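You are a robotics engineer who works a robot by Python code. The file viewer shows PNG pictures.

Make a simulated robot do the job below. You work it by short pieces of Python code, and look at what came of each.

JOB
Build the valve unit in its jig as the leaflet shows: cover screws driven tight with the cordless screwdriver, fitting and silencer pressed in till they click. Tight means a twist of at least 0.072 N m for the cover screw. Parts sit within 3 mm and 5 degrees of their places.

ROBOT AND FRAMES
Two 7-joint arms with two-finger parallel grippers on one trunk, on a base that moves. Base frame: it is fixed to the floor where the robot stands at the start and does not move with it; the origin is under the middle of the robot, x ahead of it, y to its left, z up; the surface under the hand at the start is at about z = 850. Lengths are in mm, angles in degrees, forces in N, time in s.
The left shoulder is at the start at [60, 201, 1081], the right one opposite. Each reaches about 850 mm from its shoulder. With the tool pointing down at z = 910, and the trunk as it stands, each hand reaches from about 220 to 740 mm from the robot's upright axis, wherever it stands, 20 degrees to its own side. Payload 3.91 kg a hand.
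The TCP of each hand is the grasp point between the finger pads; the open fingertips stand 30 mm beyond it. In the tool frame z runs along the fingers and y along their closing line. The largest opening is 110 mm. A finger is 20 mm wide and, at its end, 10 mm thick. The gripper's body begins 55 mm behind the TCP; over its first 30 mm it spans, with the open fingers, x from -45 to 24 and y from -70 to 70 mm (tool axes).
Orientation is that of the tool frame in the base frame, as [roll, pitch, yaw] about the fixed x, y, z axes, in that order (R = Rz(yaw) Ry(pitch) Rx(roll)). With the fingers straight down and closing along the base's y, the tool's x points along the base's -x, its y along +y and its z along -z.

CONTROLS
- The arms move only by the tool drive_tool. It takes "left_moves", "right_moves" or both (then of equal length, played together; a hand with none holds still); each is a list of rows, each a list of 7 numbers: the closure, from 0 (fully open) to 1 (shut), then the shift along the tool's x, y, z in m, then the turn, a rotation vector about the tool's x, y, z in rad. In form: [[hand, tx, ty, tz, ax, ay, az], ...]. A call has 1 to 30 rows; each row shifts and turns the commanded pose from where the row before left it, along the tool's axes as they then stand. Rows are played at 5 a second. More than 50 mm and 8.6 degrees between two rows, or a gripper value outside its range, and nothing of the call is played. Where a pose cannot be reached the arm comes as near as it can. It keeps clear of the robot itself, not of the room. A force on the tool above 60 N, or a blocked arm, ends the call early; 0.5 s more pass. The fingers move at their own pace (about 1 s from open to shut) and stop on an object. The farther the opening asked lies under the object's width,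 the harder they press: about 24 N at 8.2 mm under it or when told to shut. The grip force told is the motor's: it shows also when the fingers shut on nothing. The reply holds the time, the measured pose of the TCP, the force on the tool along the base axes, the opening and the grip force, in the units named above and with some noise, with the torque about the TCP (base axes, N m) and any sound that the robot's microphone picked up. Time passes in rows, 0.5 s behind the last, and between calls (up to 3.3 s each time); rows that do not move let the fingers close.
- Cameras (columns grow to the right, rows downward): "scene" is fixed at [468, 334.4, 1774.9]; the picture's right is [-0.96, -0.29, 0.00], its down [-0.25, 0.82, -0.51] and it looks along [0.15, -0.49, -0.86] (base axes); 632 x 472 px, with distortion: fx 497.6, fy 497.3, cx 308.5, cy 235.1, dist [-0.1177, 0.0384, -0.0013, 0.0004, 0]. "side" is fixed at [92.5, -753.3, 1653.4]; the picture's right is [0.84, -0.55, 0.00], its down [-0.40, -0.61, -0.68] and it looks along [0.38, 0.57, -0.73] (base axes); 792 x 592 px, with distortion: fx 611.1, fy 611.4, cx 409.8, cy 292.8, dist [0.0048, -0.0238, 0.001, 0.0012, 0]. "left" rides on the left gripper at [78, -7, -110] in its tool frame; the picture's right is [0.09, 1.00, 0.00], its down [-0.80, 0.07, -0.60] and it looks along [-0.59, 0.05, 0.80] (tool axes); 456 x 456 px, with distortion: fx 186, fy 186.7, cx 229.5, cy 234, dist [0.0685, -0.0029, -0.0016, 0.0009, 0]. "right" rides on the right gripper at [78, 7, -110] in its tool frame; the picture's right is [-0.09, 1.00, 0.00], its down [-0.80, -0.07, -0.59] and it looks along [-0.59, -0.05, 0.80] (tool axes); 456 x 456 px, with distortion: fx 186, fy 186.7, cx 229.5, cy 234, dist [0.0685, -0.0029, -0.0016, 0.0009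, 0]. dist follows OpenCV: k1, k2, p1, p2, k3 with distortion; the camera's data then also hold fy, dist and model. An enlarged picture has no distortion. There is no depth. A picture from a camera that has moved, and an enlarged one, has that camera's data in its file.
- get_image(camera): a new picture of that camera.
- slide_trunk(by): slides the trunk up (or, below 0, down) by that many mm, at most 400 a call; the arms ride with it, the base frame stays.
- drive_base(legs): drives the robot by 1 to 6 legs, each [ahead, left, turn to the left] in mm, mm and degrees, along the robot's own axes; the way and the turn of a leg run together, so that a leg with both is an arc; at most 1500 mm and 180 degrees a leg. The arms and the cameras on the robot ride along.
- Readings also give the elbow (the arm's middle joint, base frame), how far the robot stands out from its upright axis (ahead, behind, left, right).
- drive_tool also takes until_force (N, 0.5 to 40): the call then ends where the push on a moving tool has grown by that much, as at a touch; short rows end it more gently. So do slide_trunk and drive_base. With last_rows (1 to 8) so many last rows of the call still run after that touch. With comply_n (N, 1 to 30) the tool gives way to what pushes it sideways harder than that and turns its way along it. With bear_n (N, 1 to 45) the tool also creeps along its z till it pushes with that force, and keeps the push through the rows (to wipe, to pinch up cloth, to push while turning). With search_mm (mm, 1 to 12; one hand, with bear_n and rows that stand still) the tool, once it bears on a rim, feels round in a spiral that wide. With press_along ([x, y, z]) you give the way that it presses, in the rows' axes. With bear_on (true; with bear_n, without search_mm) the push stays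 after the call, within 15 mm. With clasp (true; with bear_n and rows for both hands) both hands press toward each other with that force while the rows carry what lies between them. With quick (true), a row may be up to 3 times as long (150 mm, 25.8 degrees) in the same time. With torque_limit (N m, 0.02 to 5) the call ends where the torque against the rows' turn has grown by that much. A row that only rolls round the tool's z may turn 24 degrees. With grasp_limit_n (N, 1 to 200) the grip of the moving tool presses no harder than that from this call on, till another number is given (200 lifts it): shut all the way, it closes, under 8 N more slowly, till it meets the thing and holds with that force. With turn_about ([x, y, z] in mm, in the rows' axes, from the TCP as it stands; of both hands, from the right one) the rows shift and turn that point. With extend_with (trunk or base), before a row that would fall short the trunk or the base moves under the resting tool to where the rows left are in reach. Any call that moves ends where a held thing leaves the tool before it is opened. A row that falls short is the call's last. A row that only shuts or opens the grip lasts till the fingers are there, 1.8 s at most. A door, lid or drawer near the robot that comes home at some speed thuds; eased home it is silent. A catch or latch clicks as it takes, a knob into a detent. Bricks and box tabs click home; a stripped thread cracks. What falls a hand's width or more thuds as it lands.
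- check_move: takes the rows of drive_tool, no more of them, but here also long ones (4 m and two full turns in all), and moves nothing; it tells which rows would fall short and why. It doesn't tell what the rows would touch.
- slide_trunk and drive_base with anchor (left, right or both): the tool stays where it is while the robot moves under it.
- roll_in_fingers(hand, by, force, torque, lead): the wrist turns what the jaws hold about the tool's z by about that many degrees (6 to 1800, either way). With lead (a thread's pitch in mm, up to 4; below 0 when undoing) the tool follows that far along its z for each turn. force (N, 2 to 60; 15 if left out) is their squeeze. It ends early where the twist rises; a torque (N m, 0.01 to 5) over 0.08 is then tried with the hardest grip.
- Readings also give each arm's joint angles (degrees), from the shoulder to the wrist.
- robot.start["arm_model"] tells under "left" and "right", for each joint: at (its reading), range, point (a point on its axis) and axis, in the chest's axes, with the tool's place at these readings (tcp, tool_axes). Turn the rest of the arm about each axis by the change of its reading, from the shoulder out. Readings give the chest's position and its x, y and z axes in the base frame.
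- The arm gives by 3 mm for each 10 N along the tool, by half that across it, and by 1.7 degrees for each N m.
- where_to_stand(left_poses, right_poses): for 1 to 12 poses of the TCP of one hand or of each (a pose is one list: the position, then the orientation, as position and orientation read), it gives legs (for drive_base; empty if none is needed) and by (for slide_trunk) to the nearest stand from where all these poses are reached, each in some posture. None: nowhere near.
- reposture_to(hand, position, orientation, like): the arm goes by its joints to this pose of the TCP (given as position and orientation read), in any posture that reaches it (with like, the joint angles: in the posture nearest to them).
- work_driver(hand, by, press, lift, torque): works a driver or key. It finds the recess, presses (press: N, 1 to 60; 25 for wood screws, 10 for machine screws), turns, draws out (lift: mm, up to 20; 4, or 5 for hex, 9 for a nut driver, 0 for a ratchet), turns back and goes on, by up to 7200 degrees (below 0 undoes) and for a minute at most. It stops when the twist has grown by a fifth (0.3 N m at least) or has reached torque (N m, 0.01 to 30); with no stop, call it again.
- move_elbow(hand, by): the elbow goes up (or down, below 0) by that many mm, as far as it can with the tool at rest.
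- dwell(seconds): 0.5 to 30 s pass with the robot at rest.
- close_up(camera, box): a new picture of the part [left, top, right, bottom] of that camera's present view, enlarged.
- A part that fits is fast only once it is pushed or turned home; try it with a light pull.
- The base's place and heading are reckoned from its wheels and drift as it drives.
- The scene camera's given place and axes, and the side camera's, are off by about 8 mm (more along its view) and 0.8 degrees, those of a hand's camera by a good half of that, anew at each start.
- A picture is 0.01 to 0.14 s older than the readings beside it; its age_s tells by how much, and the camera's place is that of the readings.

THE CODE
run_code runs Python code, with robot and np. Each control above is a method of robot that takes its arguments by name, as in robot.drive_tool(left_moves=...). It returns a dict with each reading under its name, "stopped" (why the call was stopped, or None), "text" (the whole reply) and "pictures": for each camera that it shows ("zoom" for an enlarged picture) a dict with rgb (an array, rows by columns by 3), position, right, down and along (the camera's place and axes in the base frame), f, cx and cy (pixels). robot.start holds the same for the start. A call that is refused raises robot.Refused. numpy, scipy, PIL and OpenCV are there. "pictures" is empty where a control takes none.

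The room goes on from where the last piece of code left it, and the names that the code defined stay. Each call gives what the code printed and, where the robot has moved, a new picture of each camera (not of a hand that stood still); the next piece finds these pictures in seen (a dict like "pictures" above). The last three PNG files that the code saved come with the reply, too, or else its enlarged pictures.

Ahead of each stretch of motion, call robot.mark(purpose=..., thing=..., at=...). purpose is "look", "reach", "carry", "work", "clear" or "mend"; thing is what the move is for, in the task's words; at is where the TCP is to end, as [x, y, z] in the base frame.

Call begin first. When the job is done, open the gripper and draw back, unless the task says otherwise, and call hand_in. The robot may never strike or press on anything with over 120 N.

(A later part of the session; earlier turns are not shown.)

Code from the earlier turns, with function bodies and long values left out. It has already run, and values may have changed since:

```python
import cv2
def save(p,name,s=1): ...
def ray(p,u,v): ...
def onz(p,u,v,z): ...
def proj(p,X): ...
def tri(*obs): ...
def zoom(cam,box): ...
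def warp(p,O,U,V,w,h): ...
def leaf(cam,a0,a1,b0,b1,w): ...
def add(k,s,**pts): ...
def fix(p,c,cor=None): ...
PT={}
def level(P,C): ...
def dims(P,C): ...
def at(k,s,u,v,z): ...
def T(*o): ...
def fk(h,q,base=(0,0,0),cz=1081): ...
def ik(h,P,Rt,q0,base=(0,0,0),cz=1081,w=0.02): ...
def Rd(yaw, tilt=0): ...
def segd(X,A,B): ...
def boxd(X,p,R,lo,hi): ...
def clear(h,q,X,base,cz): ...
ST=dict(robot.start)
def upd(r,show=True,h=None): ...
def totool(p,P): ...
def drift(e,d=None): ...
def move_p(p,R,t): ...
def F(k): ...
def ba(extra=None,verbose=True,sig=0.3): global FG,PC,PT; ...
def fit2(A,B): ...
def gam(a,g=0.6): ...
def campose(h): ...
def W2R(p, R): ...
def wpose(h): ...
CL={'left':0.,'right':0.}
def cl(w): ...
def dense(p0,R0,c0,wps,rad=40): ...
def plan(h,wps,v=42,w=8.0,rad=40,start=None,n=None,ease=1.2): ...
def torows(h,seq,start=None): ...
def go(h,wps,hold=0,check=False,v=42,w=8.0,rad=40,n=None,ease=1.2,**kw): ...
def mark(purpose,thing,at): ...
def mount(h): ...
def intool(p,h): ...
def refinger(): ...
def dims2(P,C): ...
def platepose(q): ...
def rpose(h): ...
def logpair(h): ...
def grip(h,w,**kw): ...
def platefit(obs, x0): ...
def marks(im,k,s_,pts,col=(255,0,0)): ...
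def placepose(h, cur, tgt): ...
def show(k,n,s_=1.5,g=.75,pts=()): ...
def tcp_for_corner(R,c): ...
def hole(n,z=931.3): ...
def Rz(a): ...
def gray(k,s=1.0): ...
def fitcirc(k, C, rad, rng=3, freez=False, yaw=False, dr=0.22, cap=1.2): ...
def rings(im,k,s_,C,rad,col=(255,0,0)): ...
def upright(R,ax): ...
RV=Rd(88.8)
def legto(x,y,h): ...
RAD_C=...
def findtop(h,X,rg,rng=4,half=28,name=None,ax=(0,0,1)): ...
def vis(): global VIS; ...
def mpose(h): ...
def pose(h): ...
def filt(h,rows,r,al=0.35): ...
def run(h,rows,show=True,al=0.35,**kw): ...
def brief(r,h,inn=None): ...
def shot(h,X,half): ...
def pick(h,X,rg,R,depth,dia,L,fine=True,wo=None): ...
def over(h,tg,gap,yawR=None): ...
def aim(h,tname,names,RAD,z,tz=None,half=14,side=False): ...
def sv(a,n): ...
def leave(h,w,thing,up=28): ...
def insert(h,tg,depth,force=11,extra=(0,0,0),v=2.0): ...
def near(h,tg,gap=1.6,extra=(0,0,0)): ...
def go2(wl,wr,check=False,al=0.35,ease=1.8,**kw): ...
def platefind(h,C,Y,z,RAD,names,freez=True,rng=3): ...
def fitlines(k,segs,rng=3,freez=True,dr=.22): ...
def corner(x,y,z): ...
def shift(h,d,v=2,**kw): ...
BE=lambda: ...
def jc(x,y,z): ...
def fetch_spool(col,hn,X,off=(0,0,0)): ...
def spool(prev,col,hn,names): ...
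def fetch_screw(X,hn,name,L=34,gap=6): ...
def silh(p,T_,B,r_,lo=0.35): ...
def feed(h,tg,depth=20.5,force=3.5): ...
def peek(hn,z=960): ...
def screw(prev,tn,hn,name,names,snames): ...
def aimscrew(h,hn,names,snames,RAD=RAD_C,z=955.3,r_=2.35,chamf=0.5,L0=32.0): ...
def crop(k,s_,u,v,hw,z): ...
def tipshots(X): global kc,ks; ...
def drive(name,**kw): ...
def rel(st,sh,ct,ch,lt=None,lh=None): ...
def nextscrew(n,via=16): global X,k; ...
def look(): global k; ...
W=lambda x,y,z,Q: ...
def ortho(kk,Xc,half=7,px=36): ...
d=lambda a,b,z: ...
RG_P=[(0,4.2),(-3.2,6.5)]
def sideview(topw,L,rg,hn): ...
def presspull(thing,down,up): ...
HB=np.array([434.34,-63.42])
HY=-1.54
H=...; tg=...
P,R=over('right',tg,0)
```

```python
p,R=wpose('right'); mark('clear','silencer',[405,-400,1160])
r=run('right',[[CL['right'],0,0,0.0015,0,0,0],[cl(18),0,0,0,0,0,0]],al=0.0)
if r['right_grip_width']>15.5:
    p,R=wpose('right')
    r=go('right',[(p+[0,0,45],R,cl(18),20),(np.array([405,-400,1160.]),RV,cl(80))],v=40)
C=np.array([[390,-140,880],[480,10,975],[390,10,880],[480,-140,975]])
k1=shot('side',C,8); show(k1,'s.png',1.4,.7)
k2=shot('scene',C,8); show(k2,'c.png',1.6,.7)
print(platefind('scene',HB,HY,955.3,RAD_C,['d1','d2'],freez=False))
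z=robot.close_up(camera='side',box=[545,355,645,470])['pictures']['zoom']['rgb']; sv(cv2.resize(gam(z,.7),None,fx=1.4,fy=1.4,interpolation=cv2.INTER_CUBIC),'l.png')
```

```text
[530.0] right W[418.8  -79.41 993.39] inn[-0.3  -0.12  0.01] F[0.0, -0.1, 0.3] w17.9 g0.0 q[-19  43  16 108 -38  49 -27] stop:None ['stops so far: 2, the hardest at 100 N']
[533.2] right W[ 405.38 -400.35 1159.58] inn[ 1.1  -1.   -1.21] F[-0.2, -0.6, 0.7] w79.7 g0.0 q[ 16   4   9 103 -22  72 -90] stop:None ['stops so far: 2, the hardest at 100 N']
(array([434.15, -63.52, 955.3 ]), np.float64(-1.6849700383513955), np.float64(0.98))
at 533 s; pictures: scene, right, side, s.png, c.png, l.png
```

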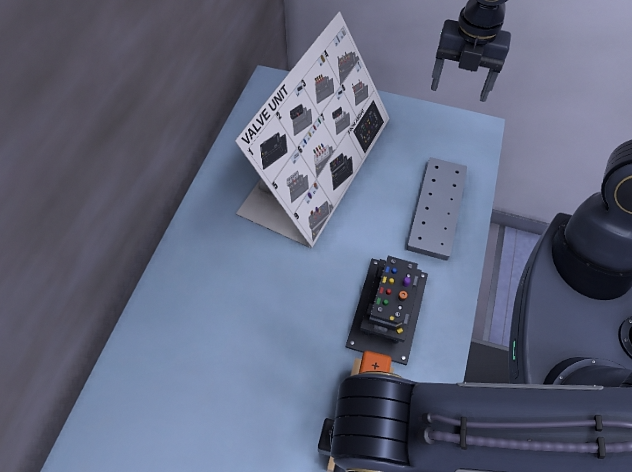

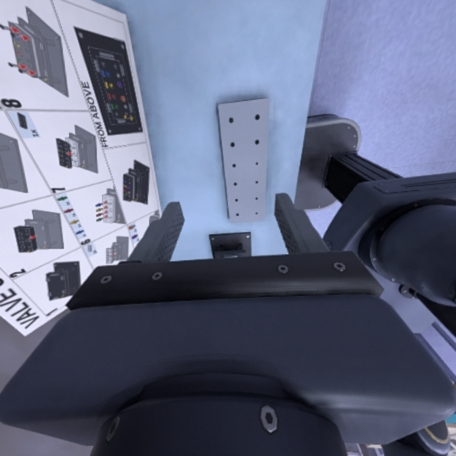

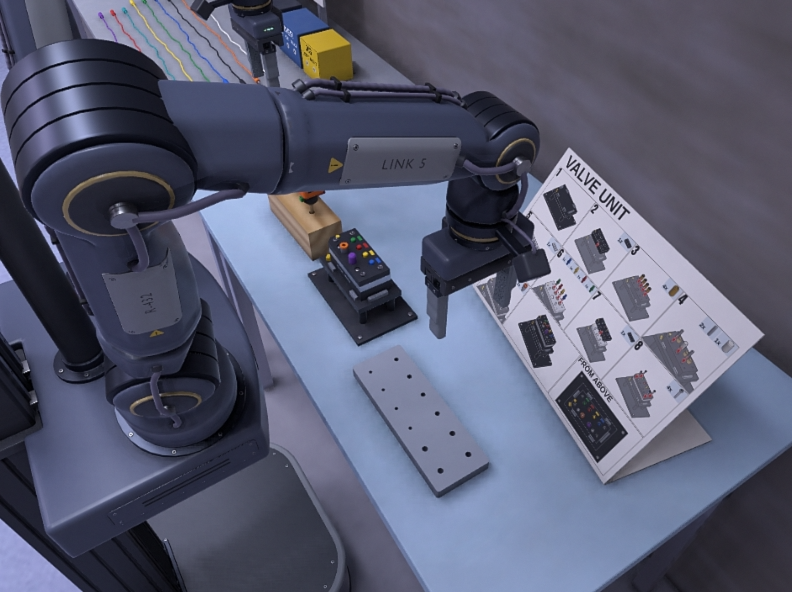

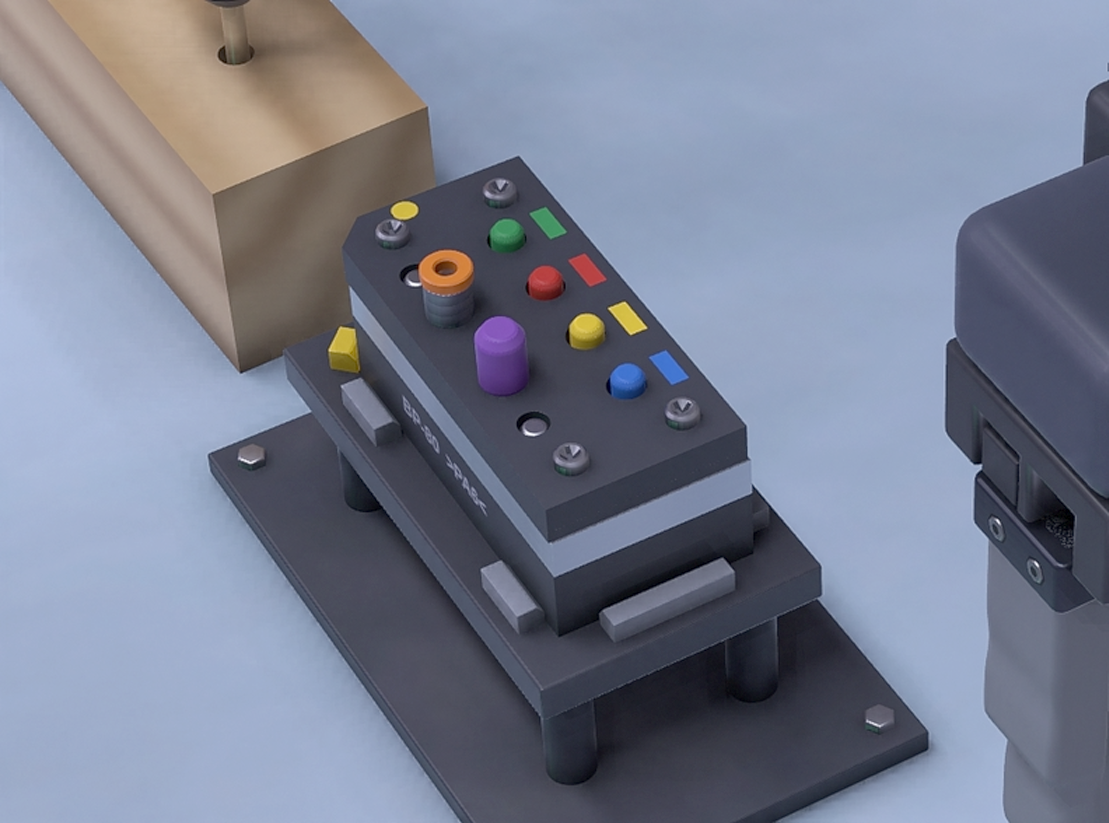

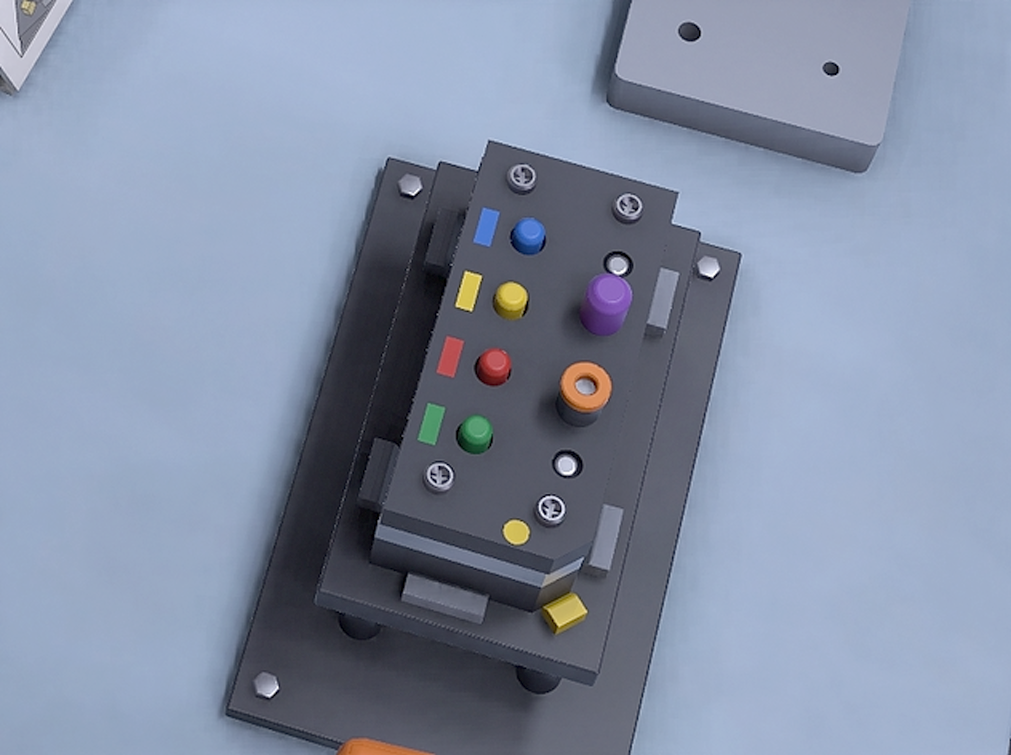

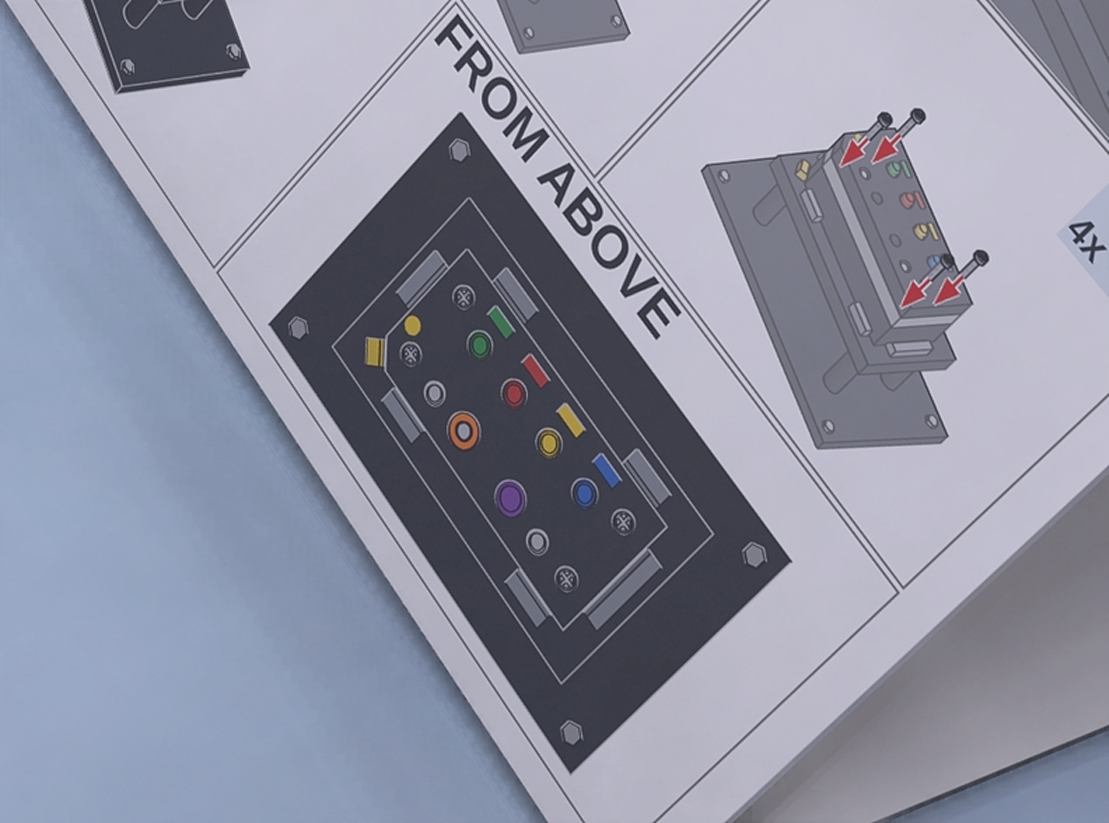

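```python
for n,(a,b) in {'s1':((393,229),(551,508)),'s2':((500,187),(439,474)),'s3':((683,408),(522,176)),'s4':((572,453),(628,205)),'fitting':((446,268),(586,385)),'silencer':((500,328),(610,287)),'g':((506,228),(476,431)),'r':((545,275),(494,363)),'y':((586,323),(511,296)),'b':((628,373),(528,231))}.items():
    print(n,*T((k1,1.4,*a),(k2,1.6,*b)))
print('ports',hole('fit',955.3),hole('sil',955.3))
k3=shot('left',np.array([[410,95,1076],[460,230,1046],[400,80,900],[470,260,900]]),14); show(k3,'l.png',1.7,.75,pts=[PT['drv'],PT['man']])
print(ST['left_grip_width'],ST['right_grip_width'],ST['left_force'],ST['right_force'])
```

```text
s1 [420.28 -14.15 959.29] [0.11, 0.11]
s2 [452.37 -15.12 959.67] [0.05, 0.05]
s3 [ 449.39 -114.8   959.21] [0.2, 0.2]
s4 [ 417.49 -113.85  959.48] [0.17, 0.17]
fitting [418.84 -47.84 971.4 ] [0.13, 0.13]
silencer [418.16 -78.23 974.24] [0.04, 0.04]
g [445.29 -30.75 959.9 ] [0.19, 0.19]
r [444.72 -52.69 960.  ] [0.13, 0.13]
y [444.37 -74.77 960.15] [0.09, 0.09]
b [443.93 -96.87 960.07] [0.11, 0.11]
ports [418.75 -48.   955.3 ] [417.94 -77.98 955.3 ]
58.5 79.7 [-0.6, -0.2, -0.8] [-0.2, -0.6, 0.7]
at 533 s; pictures: l.png
```

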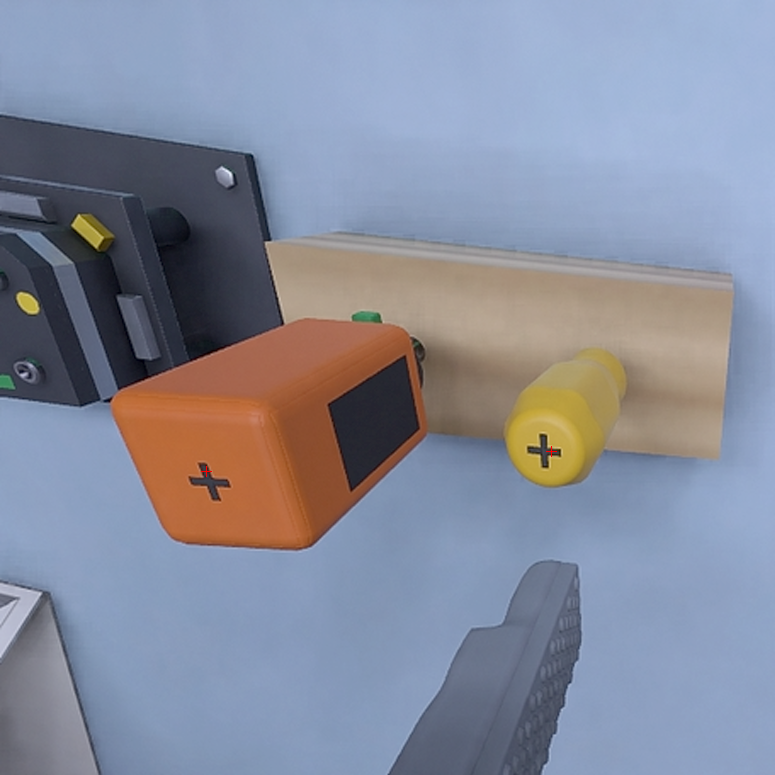

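Request:
hand_in()

```text
Handed in.
```

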